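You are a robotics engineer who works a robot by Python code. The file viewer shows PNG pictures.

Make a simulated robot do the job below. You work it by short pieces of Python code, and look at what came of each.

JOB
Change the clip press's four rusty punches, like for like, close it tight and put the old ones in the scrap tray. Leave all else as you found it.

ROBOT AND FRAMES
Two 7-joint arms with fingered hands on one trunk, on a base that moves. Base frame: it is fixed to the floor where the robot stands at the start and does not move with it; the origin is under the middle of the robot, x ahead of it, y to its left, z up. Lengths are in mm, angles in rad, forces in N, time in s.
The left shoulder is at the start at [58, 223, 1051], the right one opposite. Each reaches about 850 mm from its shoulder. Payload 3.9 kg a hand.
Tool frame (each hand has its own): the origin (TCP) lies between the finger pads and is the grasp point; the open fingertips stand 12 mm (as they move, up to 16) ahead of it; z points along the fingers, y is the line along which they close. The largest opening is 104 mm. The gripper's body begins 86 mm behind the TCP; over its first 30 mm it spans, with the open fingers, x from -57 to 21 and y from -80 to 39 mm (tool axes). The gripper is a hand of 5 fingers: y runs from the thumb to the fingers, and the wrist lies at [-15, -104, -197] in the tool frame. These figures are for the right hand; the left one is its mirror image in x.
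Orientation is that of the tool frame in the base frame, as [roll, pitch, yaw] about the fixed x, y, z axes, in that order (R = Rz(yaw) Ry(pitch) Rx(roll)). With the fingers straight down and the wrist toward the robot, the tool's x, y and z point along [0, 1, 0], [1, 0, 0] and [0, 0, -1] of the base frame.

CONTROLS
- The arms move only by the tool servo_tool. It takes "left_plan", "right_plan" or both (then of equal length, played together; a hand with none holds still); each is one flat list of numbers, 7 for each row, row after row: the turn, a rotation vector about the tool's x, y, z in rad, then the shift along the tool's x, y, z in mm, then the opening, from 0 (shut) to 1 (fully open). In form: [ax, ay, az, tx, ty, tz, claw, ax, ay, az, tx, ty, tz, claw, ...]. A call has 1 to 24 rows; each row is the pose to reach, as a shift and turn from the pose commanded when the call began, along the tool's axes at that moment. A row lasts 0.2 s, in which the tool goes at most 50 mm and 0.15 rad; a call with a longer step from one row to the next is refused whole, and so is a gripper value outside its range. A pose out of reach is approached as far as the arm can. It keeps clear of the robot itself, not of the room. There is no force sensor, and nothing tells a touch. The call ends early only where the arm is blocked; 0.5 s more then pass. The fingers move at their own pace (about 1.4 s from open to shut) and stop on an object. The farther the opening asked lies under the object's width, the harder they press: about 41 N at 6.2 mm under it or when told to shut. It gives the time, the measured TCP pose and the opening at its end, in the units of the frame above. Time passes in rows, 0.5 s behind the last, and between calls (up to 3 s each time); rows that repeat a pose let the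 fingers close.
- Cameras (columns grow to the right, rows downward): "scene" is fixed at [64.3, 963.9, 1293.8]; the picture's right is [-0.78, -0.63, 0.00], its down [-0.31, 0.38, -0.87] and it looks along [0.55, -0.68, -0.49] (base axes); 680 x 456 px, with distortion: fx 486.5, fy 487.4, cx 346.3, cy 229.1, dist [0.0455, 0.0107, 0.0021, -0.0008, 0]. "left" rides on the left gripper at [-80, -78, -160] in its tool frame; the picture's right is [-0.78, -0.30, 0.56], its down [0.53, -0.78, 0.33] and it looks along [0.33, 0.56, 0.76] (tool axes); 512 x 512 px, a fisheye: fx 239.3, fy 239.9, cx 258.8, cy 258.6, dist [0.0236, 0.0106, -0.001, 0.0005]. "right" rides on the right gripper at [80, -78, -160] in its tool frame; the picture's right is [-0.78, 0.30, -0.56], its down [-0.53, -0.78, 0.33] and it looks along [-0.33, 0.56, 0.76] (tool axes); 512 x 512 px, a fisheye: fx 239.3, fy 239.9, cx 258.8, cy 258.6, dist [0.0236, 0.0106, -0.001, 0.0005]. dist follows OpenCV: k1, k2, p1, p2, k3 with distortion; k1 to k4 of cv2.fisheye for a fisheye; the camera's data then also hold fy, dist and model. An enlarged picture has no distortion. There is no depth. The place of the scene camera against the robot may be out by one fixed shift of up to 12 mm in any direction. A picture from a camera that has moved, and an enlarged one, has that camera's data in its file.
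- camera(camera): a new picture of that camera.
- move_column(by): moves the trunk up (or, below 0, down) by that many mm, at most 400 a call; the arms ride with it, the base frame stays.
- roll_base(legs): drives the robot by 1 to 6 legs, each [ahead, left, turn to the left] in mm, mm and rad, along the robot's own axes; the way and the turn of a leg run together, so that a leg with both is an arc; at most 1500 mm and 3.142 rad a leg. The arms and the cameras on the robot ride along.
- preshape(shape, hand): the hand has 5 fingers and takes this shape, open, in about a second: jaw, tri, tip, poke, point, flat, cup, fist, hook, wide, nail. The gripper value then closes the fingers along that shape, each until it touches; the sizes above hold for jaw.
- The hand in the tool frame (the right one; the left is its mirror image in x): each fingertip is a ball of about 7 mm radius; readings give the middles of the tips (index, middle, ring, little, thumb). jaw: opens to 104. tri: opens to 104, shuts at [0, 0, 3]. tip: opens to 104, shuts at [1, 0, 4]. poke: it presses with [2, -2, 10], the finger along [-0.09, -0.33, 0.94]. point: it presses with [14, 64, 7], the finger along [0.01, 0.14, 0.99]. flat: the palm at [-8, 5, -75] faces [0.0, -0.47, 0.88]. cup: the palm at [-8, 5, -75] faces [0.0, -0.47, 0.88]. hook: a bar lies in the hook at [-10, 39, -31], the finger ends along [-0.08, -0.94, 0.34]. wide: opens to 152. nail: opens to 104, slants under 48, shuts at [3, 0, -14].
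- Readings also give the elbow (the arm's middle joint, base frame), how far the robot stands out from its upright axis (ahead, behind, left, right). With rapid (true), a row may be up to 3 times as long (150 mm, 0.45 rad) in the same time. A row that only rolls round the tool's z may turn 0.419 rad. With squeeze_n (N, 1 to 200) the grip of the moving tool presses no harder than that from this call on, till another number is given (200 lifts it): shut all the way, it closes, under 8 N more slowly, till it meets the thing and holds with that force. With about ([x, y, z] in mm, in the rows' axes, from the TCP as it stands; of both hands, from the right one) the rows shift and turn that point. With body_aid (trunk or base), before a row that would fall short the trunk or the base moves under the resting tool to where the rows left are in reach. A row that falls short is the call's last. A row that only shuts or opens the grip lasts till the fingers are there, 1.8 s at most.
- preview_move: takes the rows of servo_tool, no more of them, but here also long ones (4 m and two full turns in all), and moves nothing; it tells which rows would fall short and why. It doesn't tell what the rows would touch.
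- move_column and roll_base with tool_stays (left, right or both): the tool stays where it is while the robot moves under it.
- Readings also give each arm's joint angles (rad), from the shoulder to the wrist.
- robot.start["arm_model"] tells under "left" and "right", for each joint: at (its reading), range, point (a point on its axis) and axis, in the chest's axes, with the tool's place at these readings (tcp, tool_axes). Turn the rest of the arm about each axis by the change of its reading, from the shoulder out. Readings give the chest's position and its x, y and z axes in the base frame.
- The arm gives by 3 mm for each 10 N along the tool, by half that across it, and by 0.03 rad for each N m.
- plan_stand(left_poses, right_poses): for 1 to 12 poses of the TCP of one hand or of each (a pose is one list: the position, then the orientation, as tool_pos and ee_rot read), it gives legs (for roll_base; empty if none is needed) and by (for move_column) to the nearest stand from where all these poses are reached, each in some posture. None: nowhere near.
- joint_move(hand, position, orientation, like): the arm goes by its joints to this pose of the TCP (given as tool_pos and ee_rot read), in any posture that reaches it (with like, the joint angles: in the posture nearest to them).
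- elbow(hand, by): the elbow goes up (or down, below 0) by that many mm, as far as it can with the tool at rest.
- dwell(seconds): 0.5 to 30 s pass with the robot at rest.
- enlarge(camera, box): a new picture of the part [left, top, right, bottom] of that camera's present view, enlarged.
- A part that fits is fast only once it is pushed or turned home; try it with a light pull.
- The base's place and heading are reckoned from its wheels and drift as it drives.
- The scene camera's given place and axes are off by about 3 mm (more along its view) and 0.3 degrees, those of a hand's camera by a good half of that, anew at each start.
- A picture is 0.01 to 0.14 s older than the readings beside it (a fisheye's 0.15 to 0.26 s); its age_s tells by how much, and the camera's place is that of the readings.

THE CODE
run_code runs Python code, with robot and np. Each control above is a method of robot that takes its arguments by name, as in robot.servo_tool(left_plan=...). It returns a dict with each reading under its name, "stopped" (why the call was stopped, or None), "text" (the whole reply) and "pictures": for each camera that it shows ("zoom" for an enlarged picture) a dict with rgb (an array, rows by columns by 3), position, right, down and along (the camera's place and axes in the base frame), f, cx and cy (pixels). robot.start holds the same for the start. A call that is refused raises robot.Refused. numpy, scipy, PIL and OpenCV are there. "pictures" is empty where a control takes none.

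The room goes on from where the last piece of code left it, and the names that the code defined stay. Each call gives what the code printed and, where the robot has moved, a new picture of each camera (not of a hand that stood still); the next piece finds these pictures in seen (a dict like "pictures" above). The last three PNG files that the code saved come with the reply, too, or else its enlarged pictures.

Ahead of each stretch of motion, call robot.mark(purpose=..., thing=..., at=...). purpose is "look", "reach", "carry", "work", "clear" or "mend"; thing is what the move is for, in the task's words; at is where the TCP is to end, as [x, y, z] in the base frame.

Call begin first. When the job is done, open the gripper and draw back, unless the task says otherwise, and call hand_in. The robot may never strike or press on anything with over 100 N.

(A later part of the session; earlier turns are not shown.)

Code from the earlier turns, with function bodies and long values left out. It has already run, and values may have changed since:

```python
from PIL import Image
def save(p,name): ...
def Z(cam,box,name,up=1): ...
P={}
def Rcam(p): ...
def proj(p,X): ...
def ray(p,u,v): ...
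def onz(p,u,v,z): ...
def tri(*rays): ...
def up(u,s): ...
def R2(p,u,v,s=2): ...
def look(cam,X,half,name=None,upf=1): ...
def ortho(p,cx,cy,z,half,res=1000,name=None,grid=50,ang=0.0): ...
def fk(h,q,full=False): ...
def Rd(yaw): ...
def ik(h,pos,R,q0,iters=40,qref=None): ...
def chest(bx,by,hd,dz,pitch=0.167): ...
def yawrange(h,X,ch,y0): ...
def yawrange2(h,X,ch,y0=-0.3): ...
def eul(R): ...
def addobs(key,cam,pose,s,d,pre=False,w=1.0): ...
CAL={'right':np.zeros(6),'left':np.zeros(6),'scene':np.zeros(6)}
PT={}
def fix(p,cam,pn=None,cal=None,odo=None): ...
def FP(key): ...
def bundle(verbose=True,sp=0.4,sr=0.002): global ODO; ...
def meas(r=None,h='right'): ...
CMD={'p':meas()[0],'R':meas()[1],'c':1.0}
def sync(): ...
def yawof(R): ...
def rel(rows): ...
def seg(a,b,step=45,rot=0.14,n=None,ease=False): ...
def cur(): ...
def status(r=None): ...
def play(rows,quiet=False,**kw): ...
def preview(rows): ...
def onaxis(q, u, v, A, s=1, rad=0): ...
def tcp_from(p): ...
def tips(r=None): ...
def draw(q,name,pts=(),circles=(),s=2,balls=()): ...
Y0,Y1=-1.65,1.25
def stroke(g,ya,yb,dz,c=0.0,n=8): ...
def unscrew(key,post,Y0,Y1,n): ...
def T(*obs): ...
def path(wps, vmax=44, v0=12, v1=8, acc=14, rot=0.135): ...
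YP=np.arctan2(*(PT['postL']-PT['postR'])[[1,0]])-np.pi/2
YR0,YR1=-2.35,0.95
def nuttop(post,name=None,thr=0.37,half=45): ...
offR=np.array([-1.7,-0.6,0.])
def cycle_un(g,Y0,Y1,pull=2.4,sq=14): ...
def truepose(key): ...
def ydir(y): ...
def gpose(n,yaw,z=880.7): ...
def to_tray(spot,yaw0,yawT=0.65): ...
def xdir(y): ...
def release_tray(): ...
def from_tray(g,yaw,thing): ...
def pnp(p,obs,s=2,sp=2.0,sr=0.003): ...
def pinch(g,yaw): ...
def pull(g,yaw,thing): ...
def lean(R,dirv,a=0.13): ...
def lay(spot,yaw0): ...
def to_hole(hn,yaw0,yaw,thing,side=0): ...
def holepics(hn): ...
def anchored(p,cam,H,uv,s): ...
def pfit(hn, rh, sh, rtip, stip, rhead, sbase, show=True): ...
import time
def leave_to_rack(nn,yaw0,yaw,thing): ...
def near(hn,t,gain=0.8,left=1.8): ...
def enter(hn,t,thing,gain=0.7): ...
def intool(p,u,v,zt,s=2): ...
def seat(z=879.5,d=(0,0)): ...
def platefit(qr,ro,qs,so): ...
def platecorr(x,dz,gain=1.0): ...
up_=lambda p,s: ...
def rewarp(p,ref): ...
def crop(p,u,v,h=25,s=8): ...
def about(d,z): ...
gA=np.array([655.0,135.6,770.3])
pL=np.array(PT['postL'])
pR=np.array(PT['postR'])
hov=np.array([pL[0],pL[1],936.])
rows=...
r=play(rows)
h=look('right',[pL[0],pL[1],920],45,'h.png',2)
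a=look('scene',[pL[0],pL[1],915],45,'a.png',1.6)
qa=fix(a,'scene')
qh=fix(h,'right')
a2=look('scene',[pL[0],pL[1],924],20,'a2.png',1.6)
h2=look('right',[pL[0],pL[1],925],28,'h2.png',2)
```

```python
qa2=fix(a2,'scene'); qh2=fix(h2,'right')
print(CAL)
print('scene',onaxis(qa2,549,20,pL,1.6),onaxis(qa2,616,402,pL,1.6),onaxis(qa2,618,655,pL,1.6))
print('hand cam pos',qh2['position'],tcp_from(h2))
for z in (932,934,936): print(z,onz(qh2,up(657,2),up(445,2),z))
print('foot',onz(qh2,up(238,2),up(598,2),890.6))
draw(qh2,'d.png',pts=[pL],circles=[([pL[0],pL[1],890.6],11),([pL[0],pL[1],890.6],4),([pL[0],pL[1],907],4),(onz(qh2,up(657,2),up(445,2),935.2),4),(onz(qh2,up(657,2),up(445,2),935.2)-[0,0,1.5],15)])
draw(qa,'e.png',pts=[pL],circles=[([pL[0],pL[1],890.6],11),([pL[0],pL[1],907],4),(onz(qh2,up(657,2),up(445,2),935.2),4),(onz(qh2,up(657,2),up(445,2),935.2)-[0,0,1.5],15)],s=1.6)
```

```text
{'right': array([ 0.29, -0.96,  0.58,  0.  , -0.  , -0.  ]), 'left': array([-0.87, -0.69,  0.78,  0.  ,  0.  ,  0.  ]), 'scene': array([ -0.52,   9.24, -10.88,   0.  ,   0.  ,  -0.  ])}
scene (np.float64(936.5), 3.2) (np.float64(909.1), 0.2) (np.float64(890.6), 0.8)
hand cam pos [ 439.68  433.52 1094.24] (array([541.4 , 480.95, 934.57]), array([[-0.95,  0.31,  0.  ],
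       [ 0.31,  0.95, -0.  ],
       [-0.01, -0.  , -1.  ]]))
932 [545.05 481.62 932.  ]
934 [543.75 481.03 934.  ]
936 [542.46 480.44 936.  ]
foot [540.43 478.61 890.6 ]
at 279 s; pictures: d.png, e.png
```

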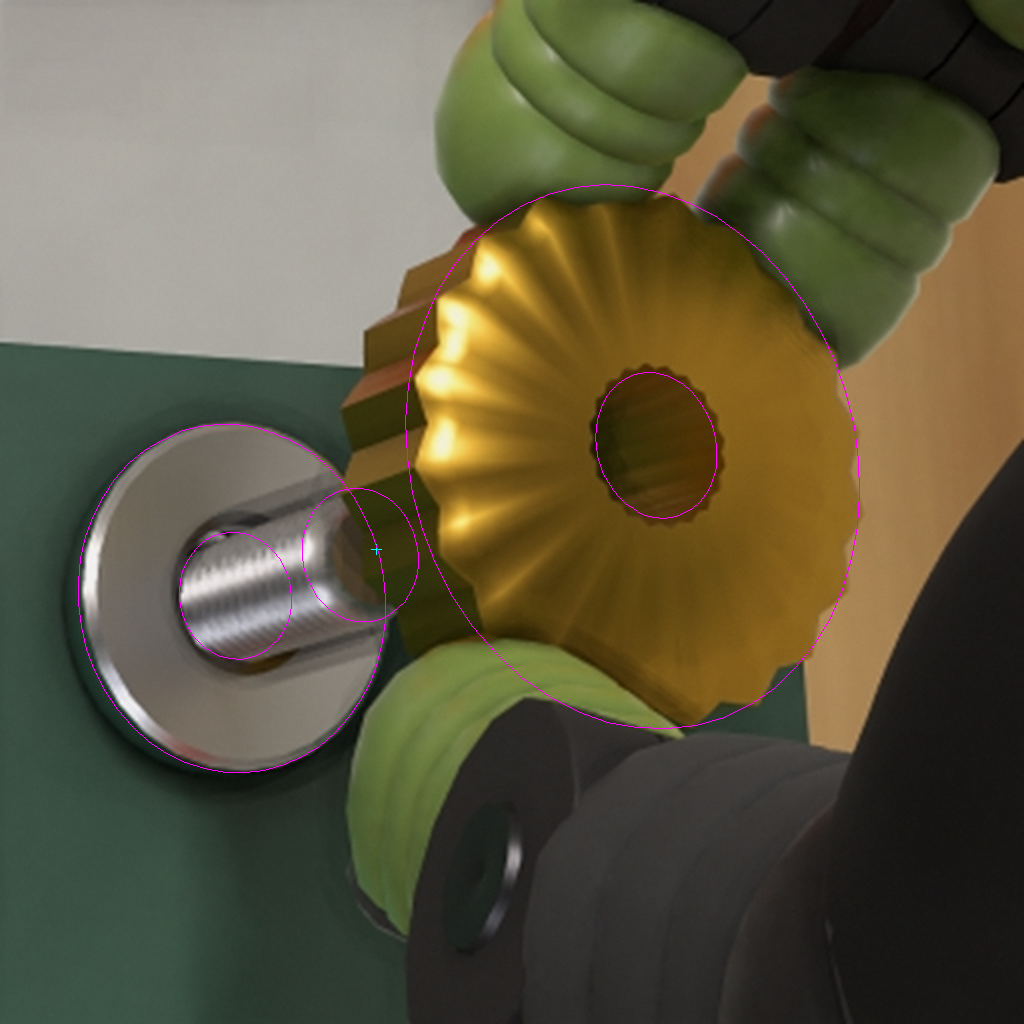

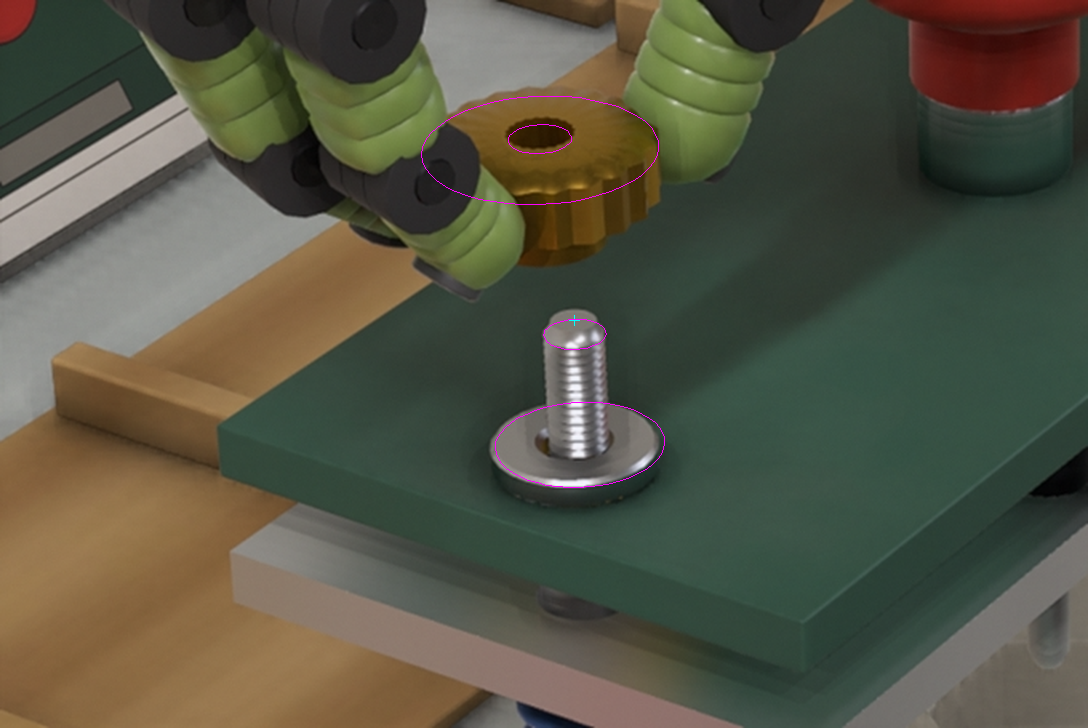

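```python
gL=np.array([pL[0]-2.3,pL[1]-1.7,0])
r=play([(gL+[0,0,931],Rd(Y1),0.12),(gL+[0,0,926.5],Rd(Y1),0.12)])
time.sleep(1.5)
a=look('scene',[pL[0],pL[1],915],30,'a.png',1.6); qa=fix(a,'scene')
h=look('right',[pL[0],pL[1],920],30,'h.png',2); qh=fix(h,'right')
print(tcp_from(h)[0])
```

```text
t 279.3 pos [537.5 478.8 926. ] yaw 1.250 err [-0.47  1.76 -0.5 ] rot err(mrad) [-5. -0.  0.] w 22.4 stopped None
[538.64 479.67 926.04]
at 279 s; pictures: scene, right, a.png, h.png
```

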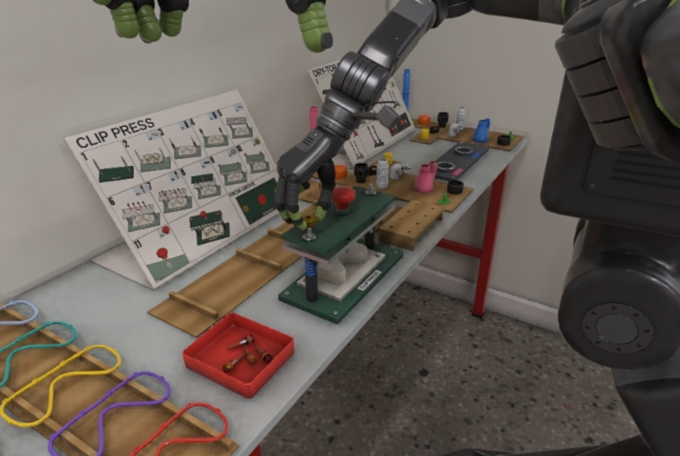

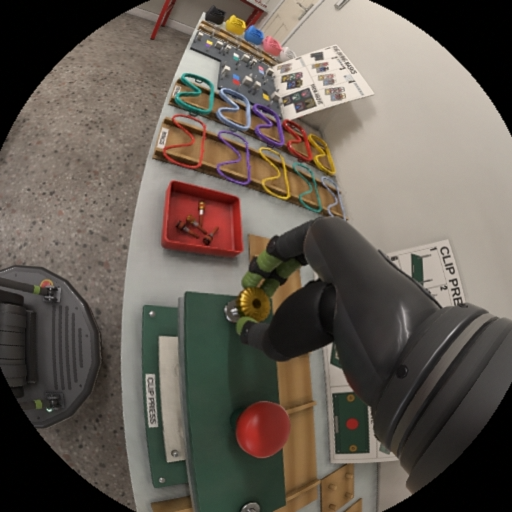

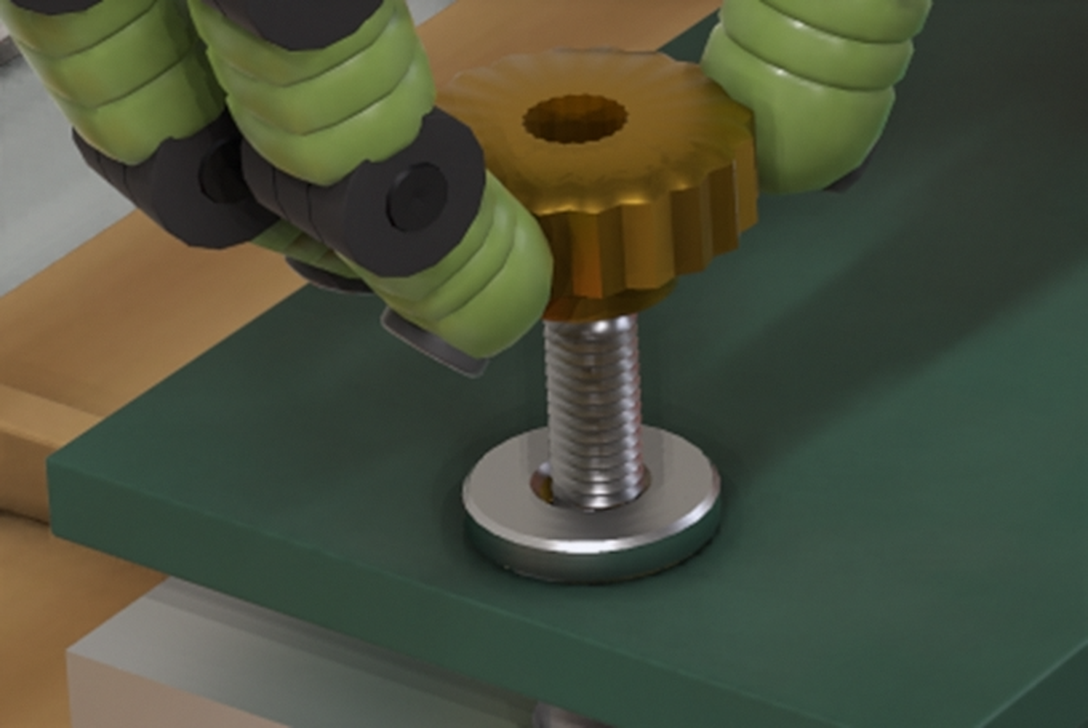

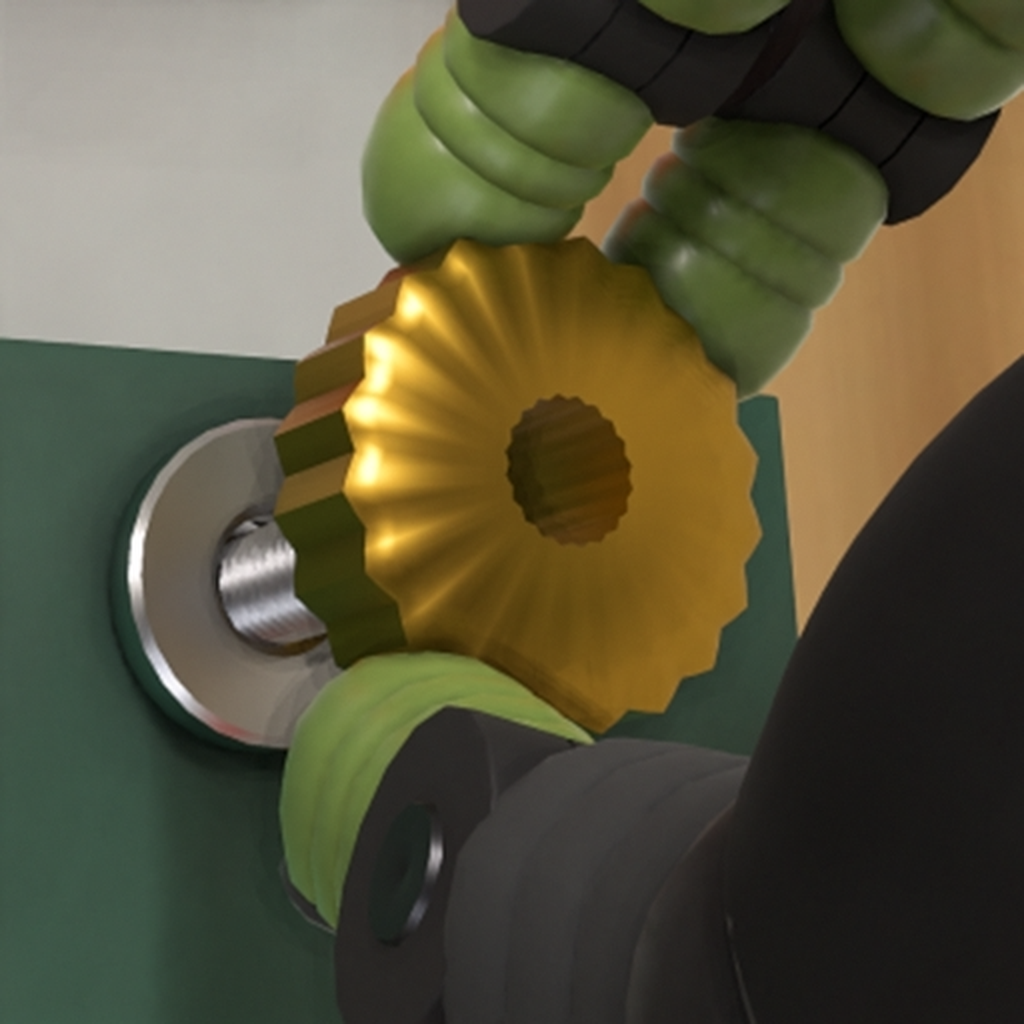

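```python
zn,lat=onaxis(qa,575,118,pL,1.6); print(zn,lat, onaxis(qa,592,330,pL,1.6))
N=onz(qh,up(569,2),up(470,2),zn); print(N)
print('foot',onz(qh,up(271,2),up(583,2),890.6))
draw(qh,'d.png',pts=[pL],circles=[([pL[0],pL[1],890.6],11),([pL[0],pL[1],890.6],4),([pL[0],pL[1],zn],4)])
```

```text
926.2 0.7 (np.float64(905.9), 0.1)
[540.62 479.49 926.2 ]
foot [540.2  478.36 890.6 ]
at 279 s; pictures: d.png
```

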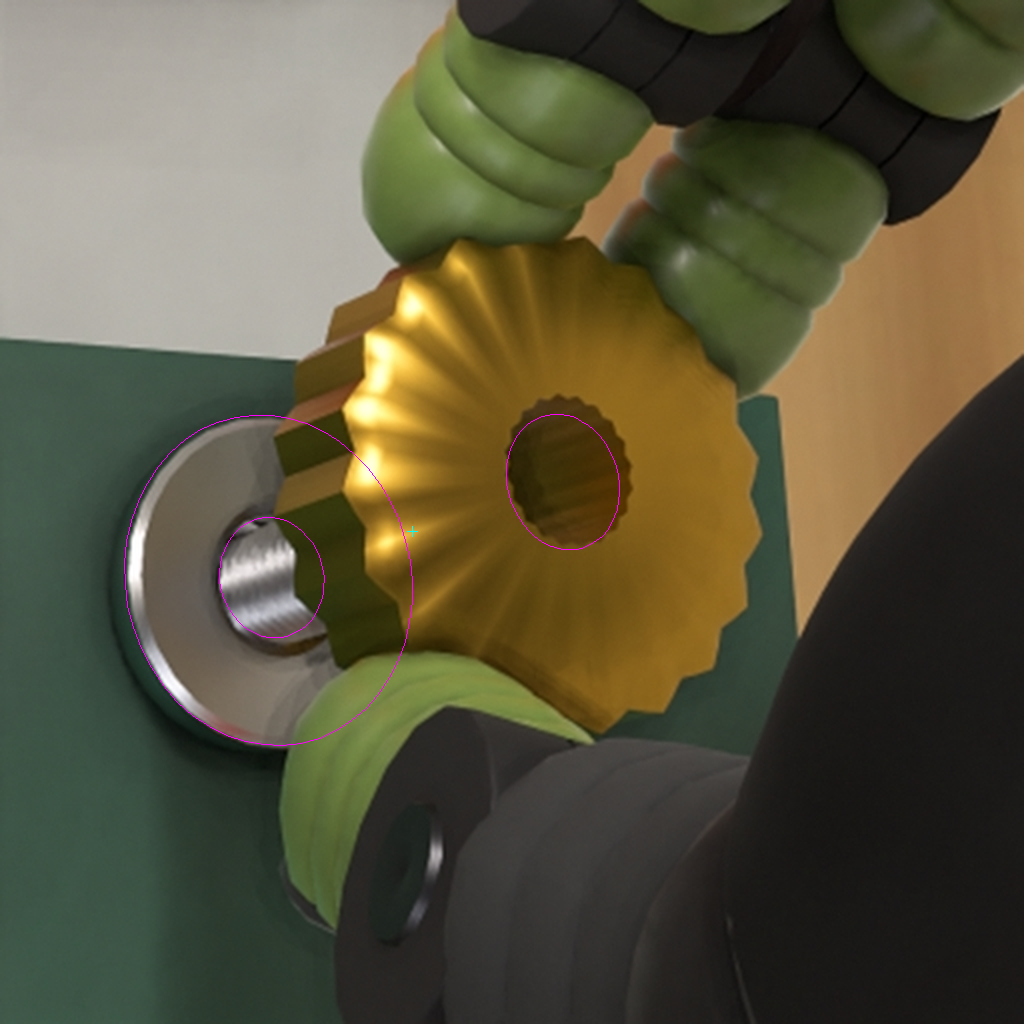

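```python
gL=gL+[-0.2,-0.7,0]
robot.mark(purpose='work',thing='thumb nut',at=[pL[0],pL[1],904])
r=play([(gL+[0,0,z],Rd(Y1),0.12) for z in (924,921,917,913,910.5,909.3)])
print(np.array(r['right_fingertips'])[[0,1,4]])
time.sleep(1)
a=look('scene',[pL[0],pL[1],905],30,'a.png',1.6); qa=fix(a,'scene')
h=look('right',[pL[0],pL[1],905],30,'h.png',2); qh=fix(h,'right')
```

```text
t 280.9 pos [539.4 479.6 908.5] yaw 1.250 err [ 1.63  3.26 -0.8 ] rot err(mrad) [-4. -3.  0.] w 22.2 stopped None
[[  7.9  16.8   2.9]
 [ -9.8  17.4   3.9]
 [ -0.9 -19.2   3.3]]
at 281 s; pictures: scene, right, a.png, h.png
```

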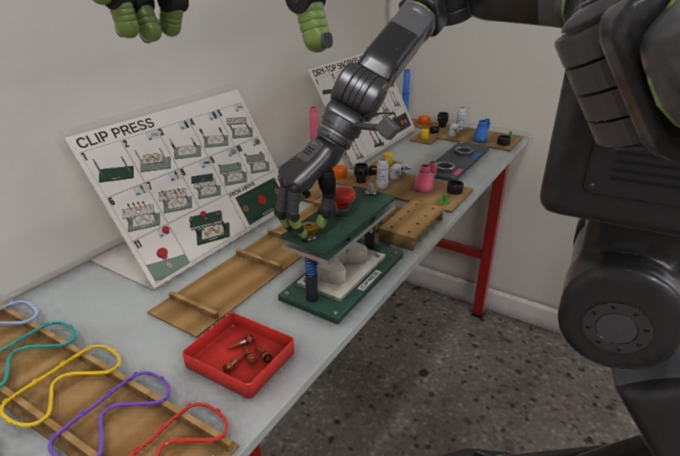

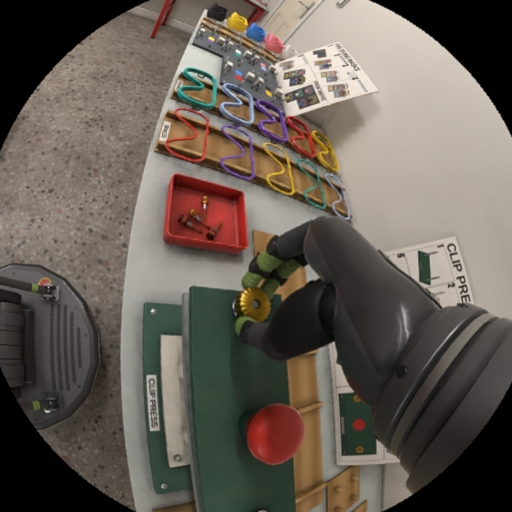

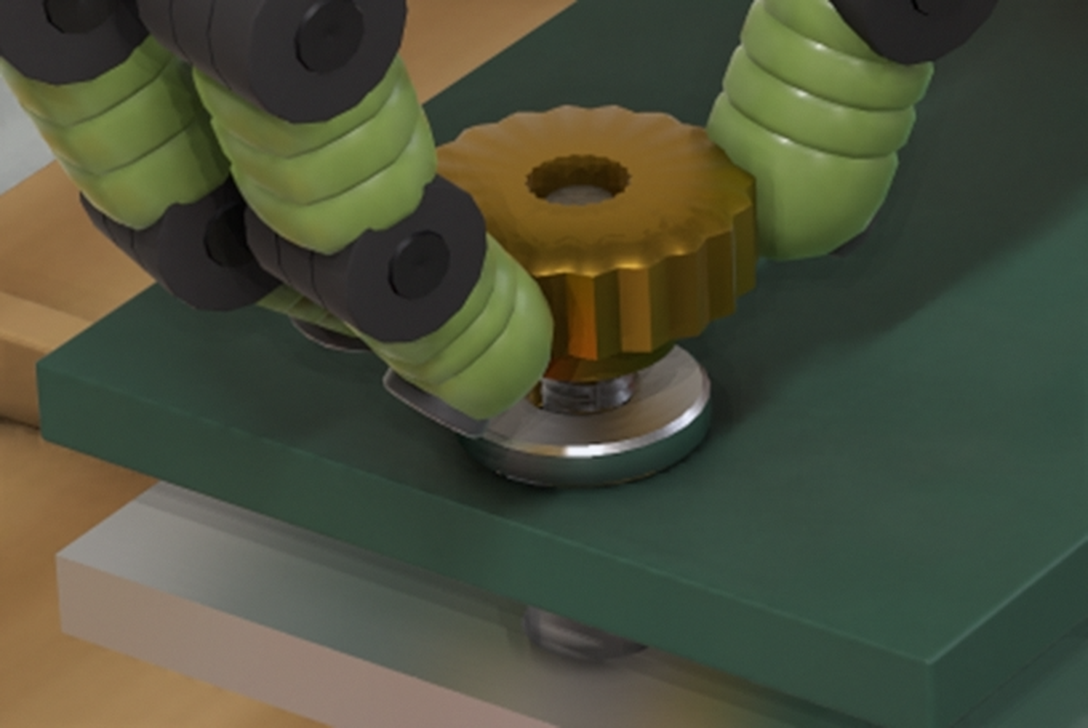

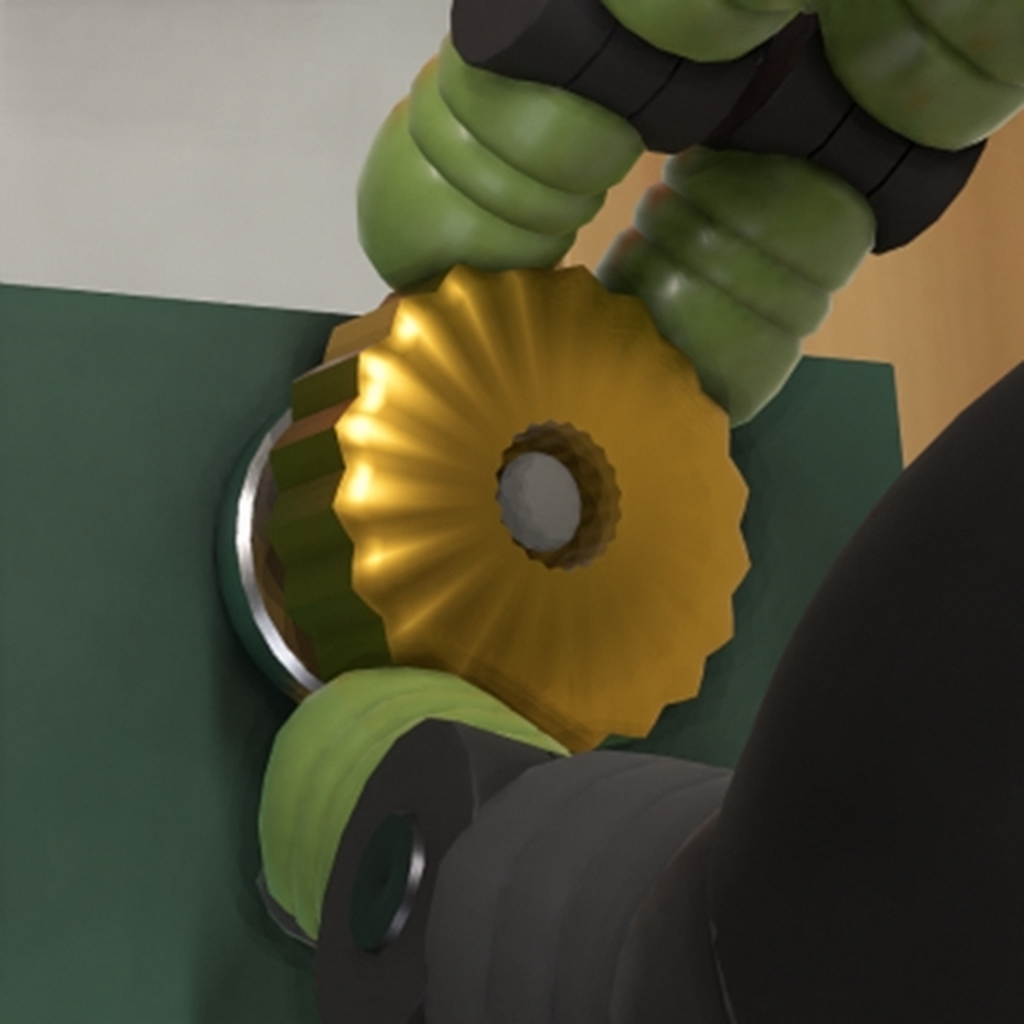

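```python
zn0=onaxis(qa,578,180,pL,1.6); print('top before',zn0)
g=np.array([pL[0]-0.5,pL[1]-0.7,908.7])
r=play([(g,Rd(Y1-0.1),0.12)]+stroke(g,Y1-0.1,Y0,-1.0,0.12,7),squeeze_n=14)
print(np.array(r['right_fingertips'])[[0,1,4]])
time.sleep(1)
a=look('scene',[pL[0],pL[1],905],30,'a.png',1.6); qa=fix(a,'scene')
print(nuttop(pL,None,0.13))
h=look('right',[pL[0],pL[1],905],30,'h.png',2); qh=fix(h,'right')
```

```text
top before (np.float64(911.1), 0.2)
t 283.0 pos [540.8 478.9 907.7] yaw -1.654 err [1.03 0.86 0.  ] rot err(mrad) [ 0. -6. -4.] w 22.2 stopped None
[[  9.3  17.7   3.1]
 [ -9.   18.5   4.3]
 [  0.4 -18.4   2.4]]
[909.9, 900.4]
at 283 s; pictures: scene, right, a.png, h.png
```

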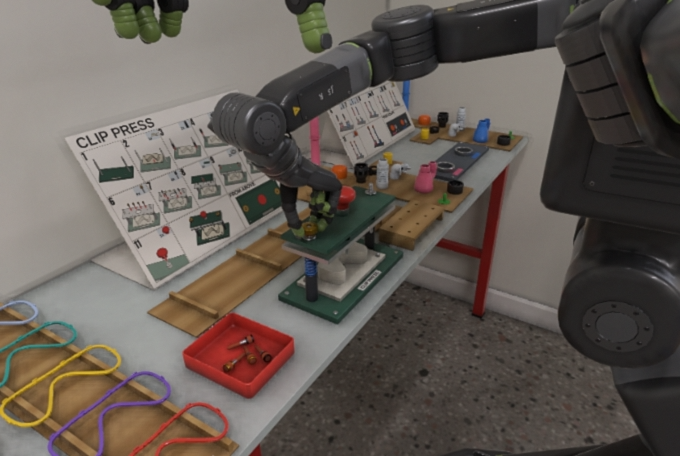

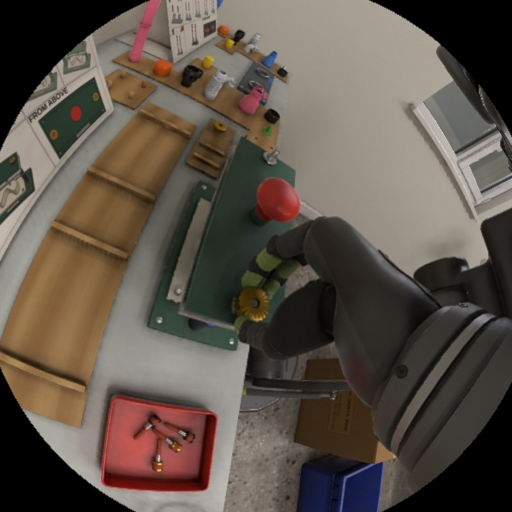

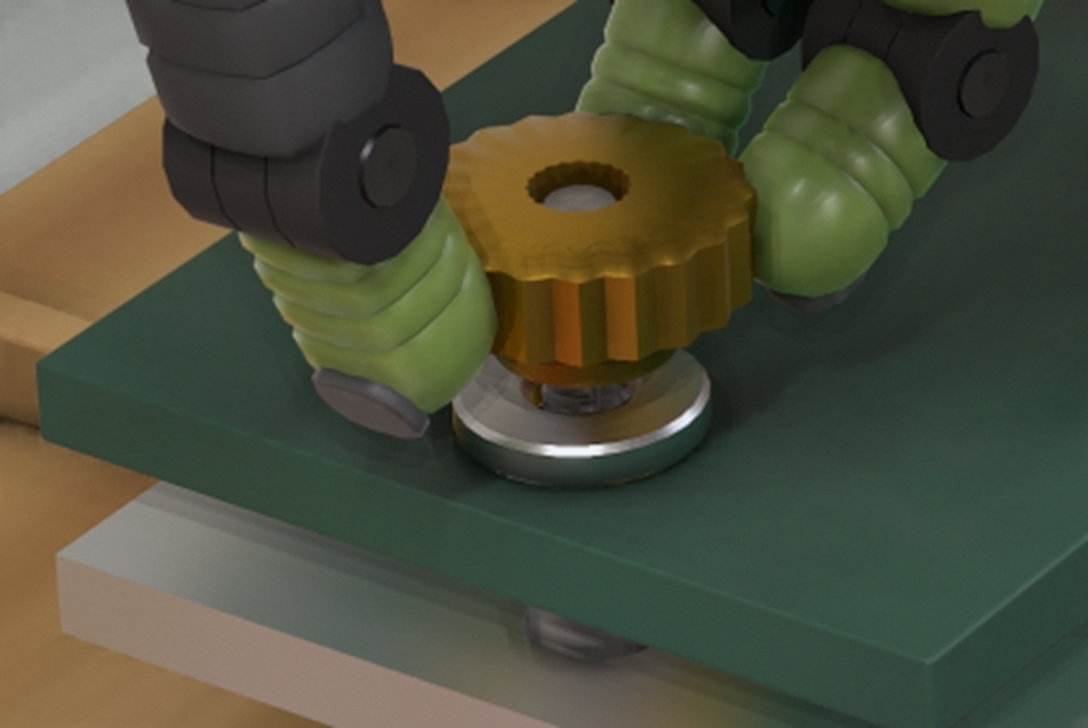

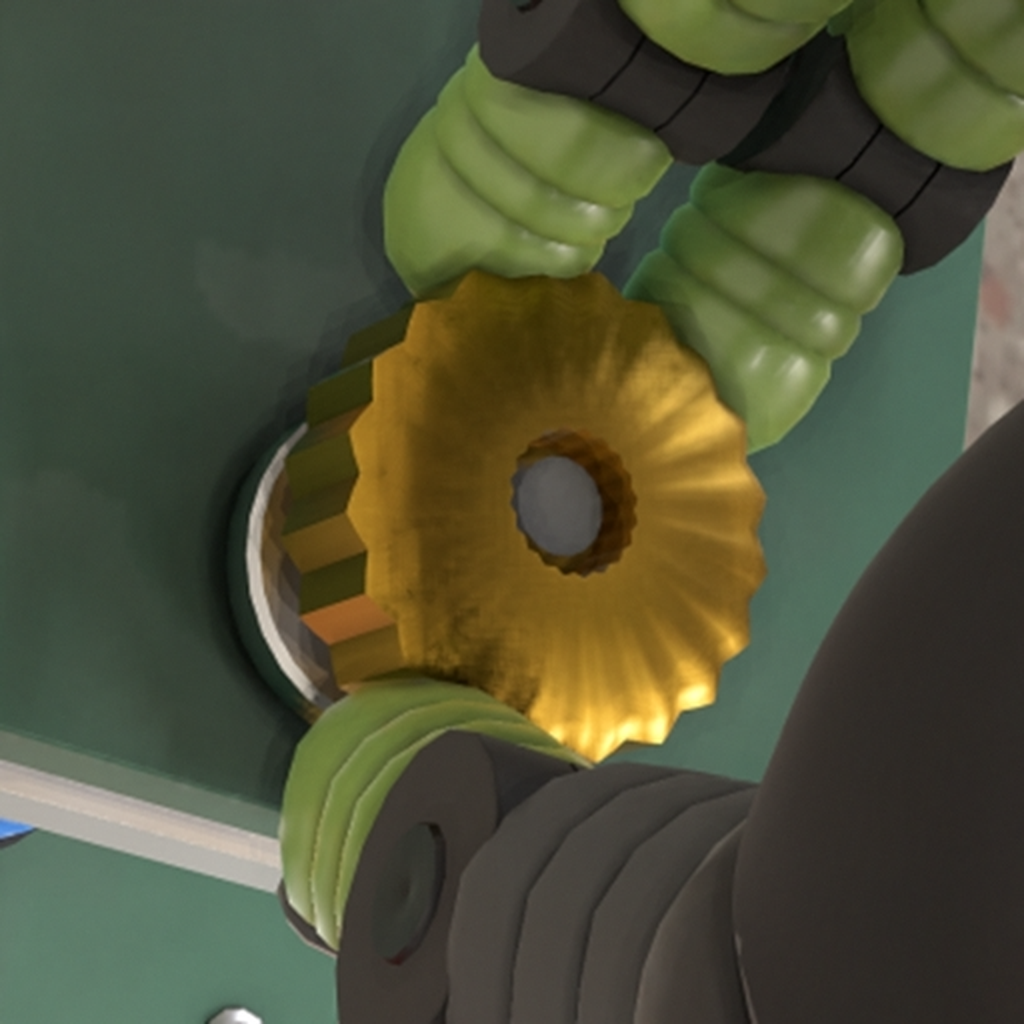

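```python
gxy=np.array([pL[0]-0.6,pL[1]-0.6,0]); zt=910.5
for i in range(6):
    r=cycle_un(gxy+[0,0,zt-1.6],Y1,Y0,pull=-0.9,sq=14); zt-=0.58
    print('   expected',round(zt,1),nuttop(pL,None,0.13))
a=look('scene',[pL[0],pL[1],905],30,'a.png',1.6); qa=fix(a,'scene')
```

```text
t 288.6 pos [541.9 478.3 907.6] yaw -1.654 err [ 2.23  0.16 -0.4 ] rot err(mrad) [ -1. -11.  -4.] w 22.3 stopped None
    [[9.0, 17.5, 3.4], [-8.9, 16.3, 4.0], [1.7, -19.6, 2.4]]
   expected 909.9 [909.2, 899.8]
t 294.4 pos [541.5 479.  907. ] yaw -1.653 err [ 1.83  0.86 -0.42] rot err(mrad) [-3. -8. -3.] w 22.0 stopped None
    [[9.0, 17.5, 3.4], [-10.3, 18.0, 3.5], [1.1, -20.1, 2.3]]
   expected 909.3 [933.7, 908.7, 899.4]
t 300.0 pos [541.  478.1 905.2] yaw -1.656 err [ 1.33 -0.04 -1.64] rot err(mrad) [-2. -4. -6.] w 22.9 stopped None
    [[9.0, 17.5, 3.4], [-8.4, 17.6, 4.4], [2.8, -19.3, 2.7]]
   expected 908.8 [935.7, 908.1, 898.7]
t 305.6 pos [541.4 477.5 906.4] yaw -1.648 err [ 1.73 -0.64  0.14] rot err(mrad) [-3. -9.  2.] w 20.8 stopped None
    [[8.8, 16.2, 3.4], [-9.0, 16.5, 3.6], [0.7, -20.2, 3.0]]
   expected 908.2 [907.7, 897.9]
t 311.2 pos [540.9 479.  904.8] yaw -1.650 err [ 1.23  0.86 -0.88] rot err(mrad) [-1. -9.  0.] w 25.4 stopped None
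    [[7.5, 19.3, 3.3], [-9.0, 18.9, 2.5], [2.4, -19.1, 3.5]]
   expected 907.6 [932.8, 906.9, 897.2]
t 316.7 pos [540.3 477.8 904. ] yaw -1.652 err [ 0.63 -0.34 -1.1 ] rot err(mrad) [-1. -9. -2.] w 21.8 stopped None
    [[9.1, 17.1, 3.8], [-7.5, 16.8, 4.5], [1.3, -19.2, 3.1]]
   expected 907.0 [935.2, 906.3, 896.8]
at 317 s; pictures: scene, right, a.png
```

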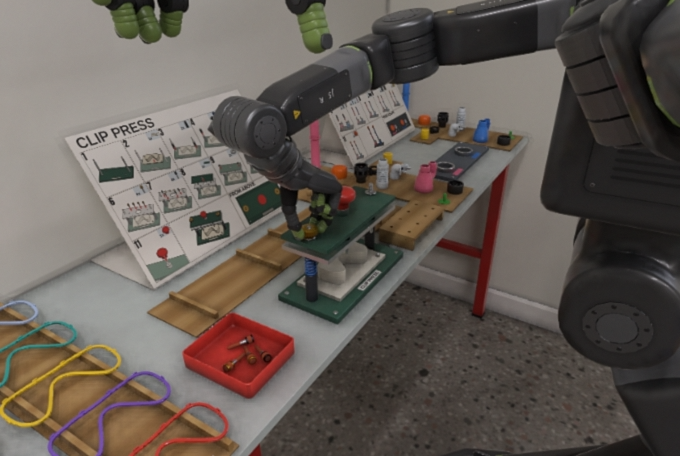

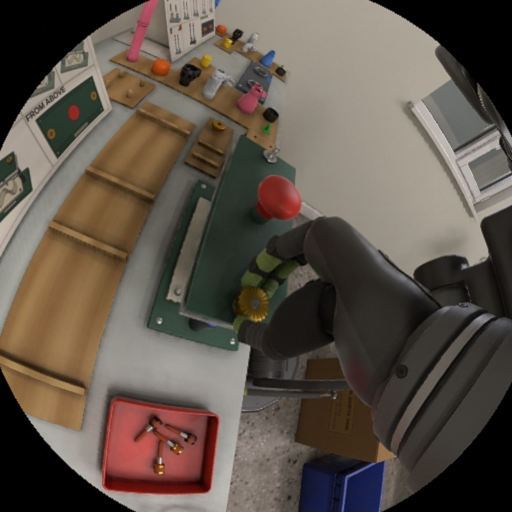

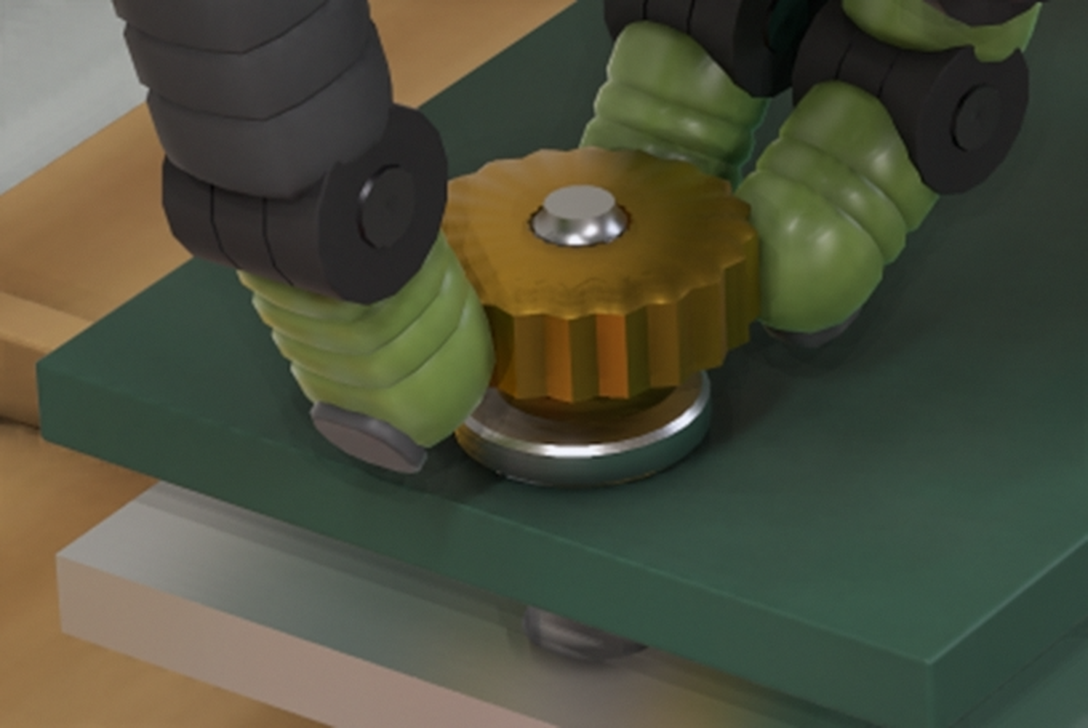

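```python
for k in ('sn','s4'):
    p=P[k]; print(k,p['f'],p['cx'],p['cy'],p['rgb'].shape)
ref=P['sn']
def cmpL(ref=P['sn'],X=None,name='cmp.png'):
    cw=rewarp(look('scene',[537,474,900] if X is None else X,45),ref)
    q=fix(ref,'scene'); u,v=proj(q,[pL[0],pL[1],900] if X is None else X)
    cr=lambda p:np.array(Image.fromarray(p['rgb'][int(v)-90:int(v)+110,int(u)-90:int(u)+90]).resize((720,800),Image.BICUBIC))
    im=np.hstack([cr(ref),cr(cw)]); Image.fromarray(im).save(name); return cw
cw=cmpL()
```

```text
sn 3897.0 626.5 160.8 (455, 680, 3)
s4 3466.2 174.6 520.0 (455, 680, 3)
at 317 s; pictures: cmp.png
```

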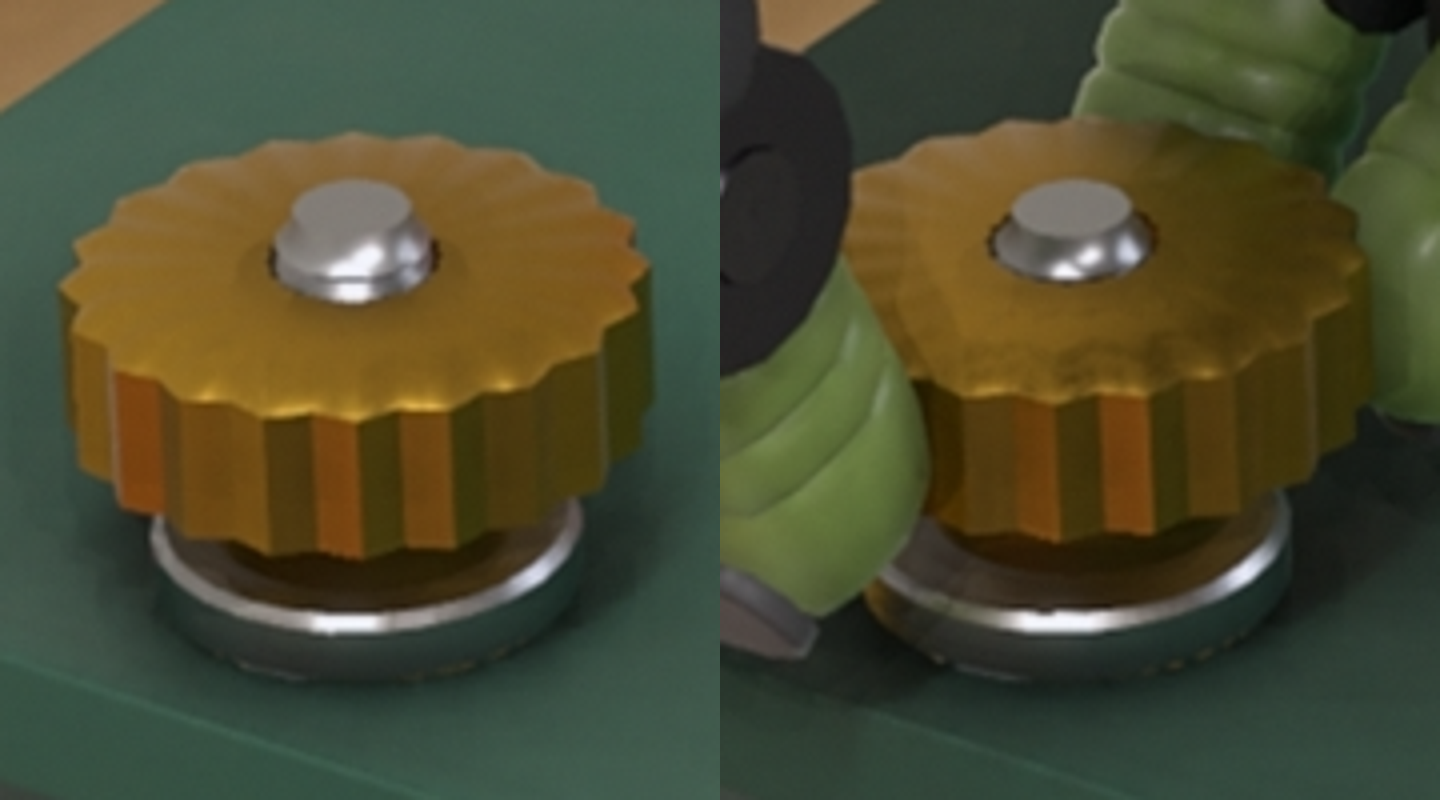

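```python
r=cycle_un(gxy+[0,0,zt-1.9],Y1,Y0,pull=-0.7,sq=14); zt-=0.58
print('   expected',round(zt,1),nuttop(pL,None,0.13))
time.sleep(1)
cw=cmpL()
```

```text
t 322.5 pos [542.3 479.8 904.4] yaw -1.654 err [ 2.63  1.66 -0.02] rot err(mrad) [-1. -6. -4.] w 24.0 stopped None
    [[8.4, 16.3, 3.2], [-10.6, 19.0, 3.9], [0.4, -18.4, 1.1]]
   expected 906.4 [930.1, 905.9, 896.1]
at 323 s; pictures: scene, cmp.png
```

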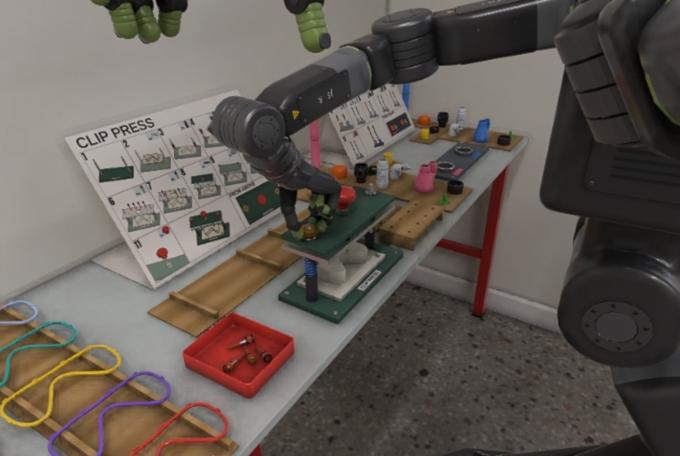

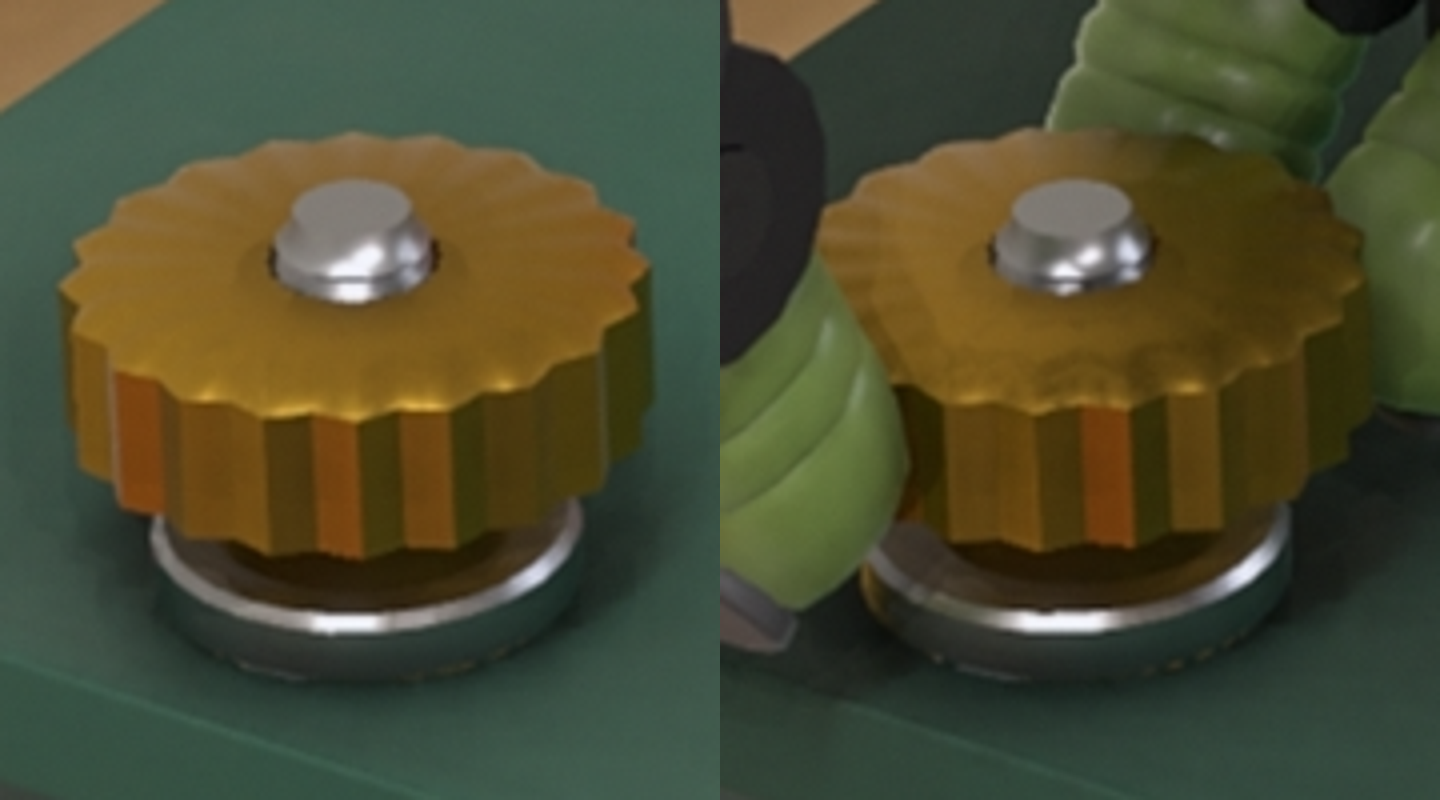

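```python
g=np.array([pL[0]-0.3,pL[1]-0.6,904.0]); pc=CMD['p'].copy()
rows=[(pc,Rd(Y0),0.40)]+stroke(pc,Y0,Y1,g[2]-pc[2],0.40,7)+[(g,Rd(Y1),0.12)]+stroke(g,Y1,Y1-1.9,-0.4,0.12,5)
r=play(rows,squeeze_n=24); print(np.array(r['right_fingertips'])[[0,1,4]])
time.sleep(1)
cw=cmpL()
h=look('right',[pL[0],pL[1],903],30,'h.png',2); HS=[h]
```

```text
t 327.7 pos [540.  478.7 902.9] yaw -0.648 err [ 0.03  0.56 -0.7 ] rot err(mrad) [ 1. -2.  2.] w 22.7 stopped None
[[  8.4  16.3   3.2]
 [ -9.8  17.6   3.6]
 [  0.2 -18.4   1.6]]
at 328 s; pictures: scene, right, cmp.png, h.png
```

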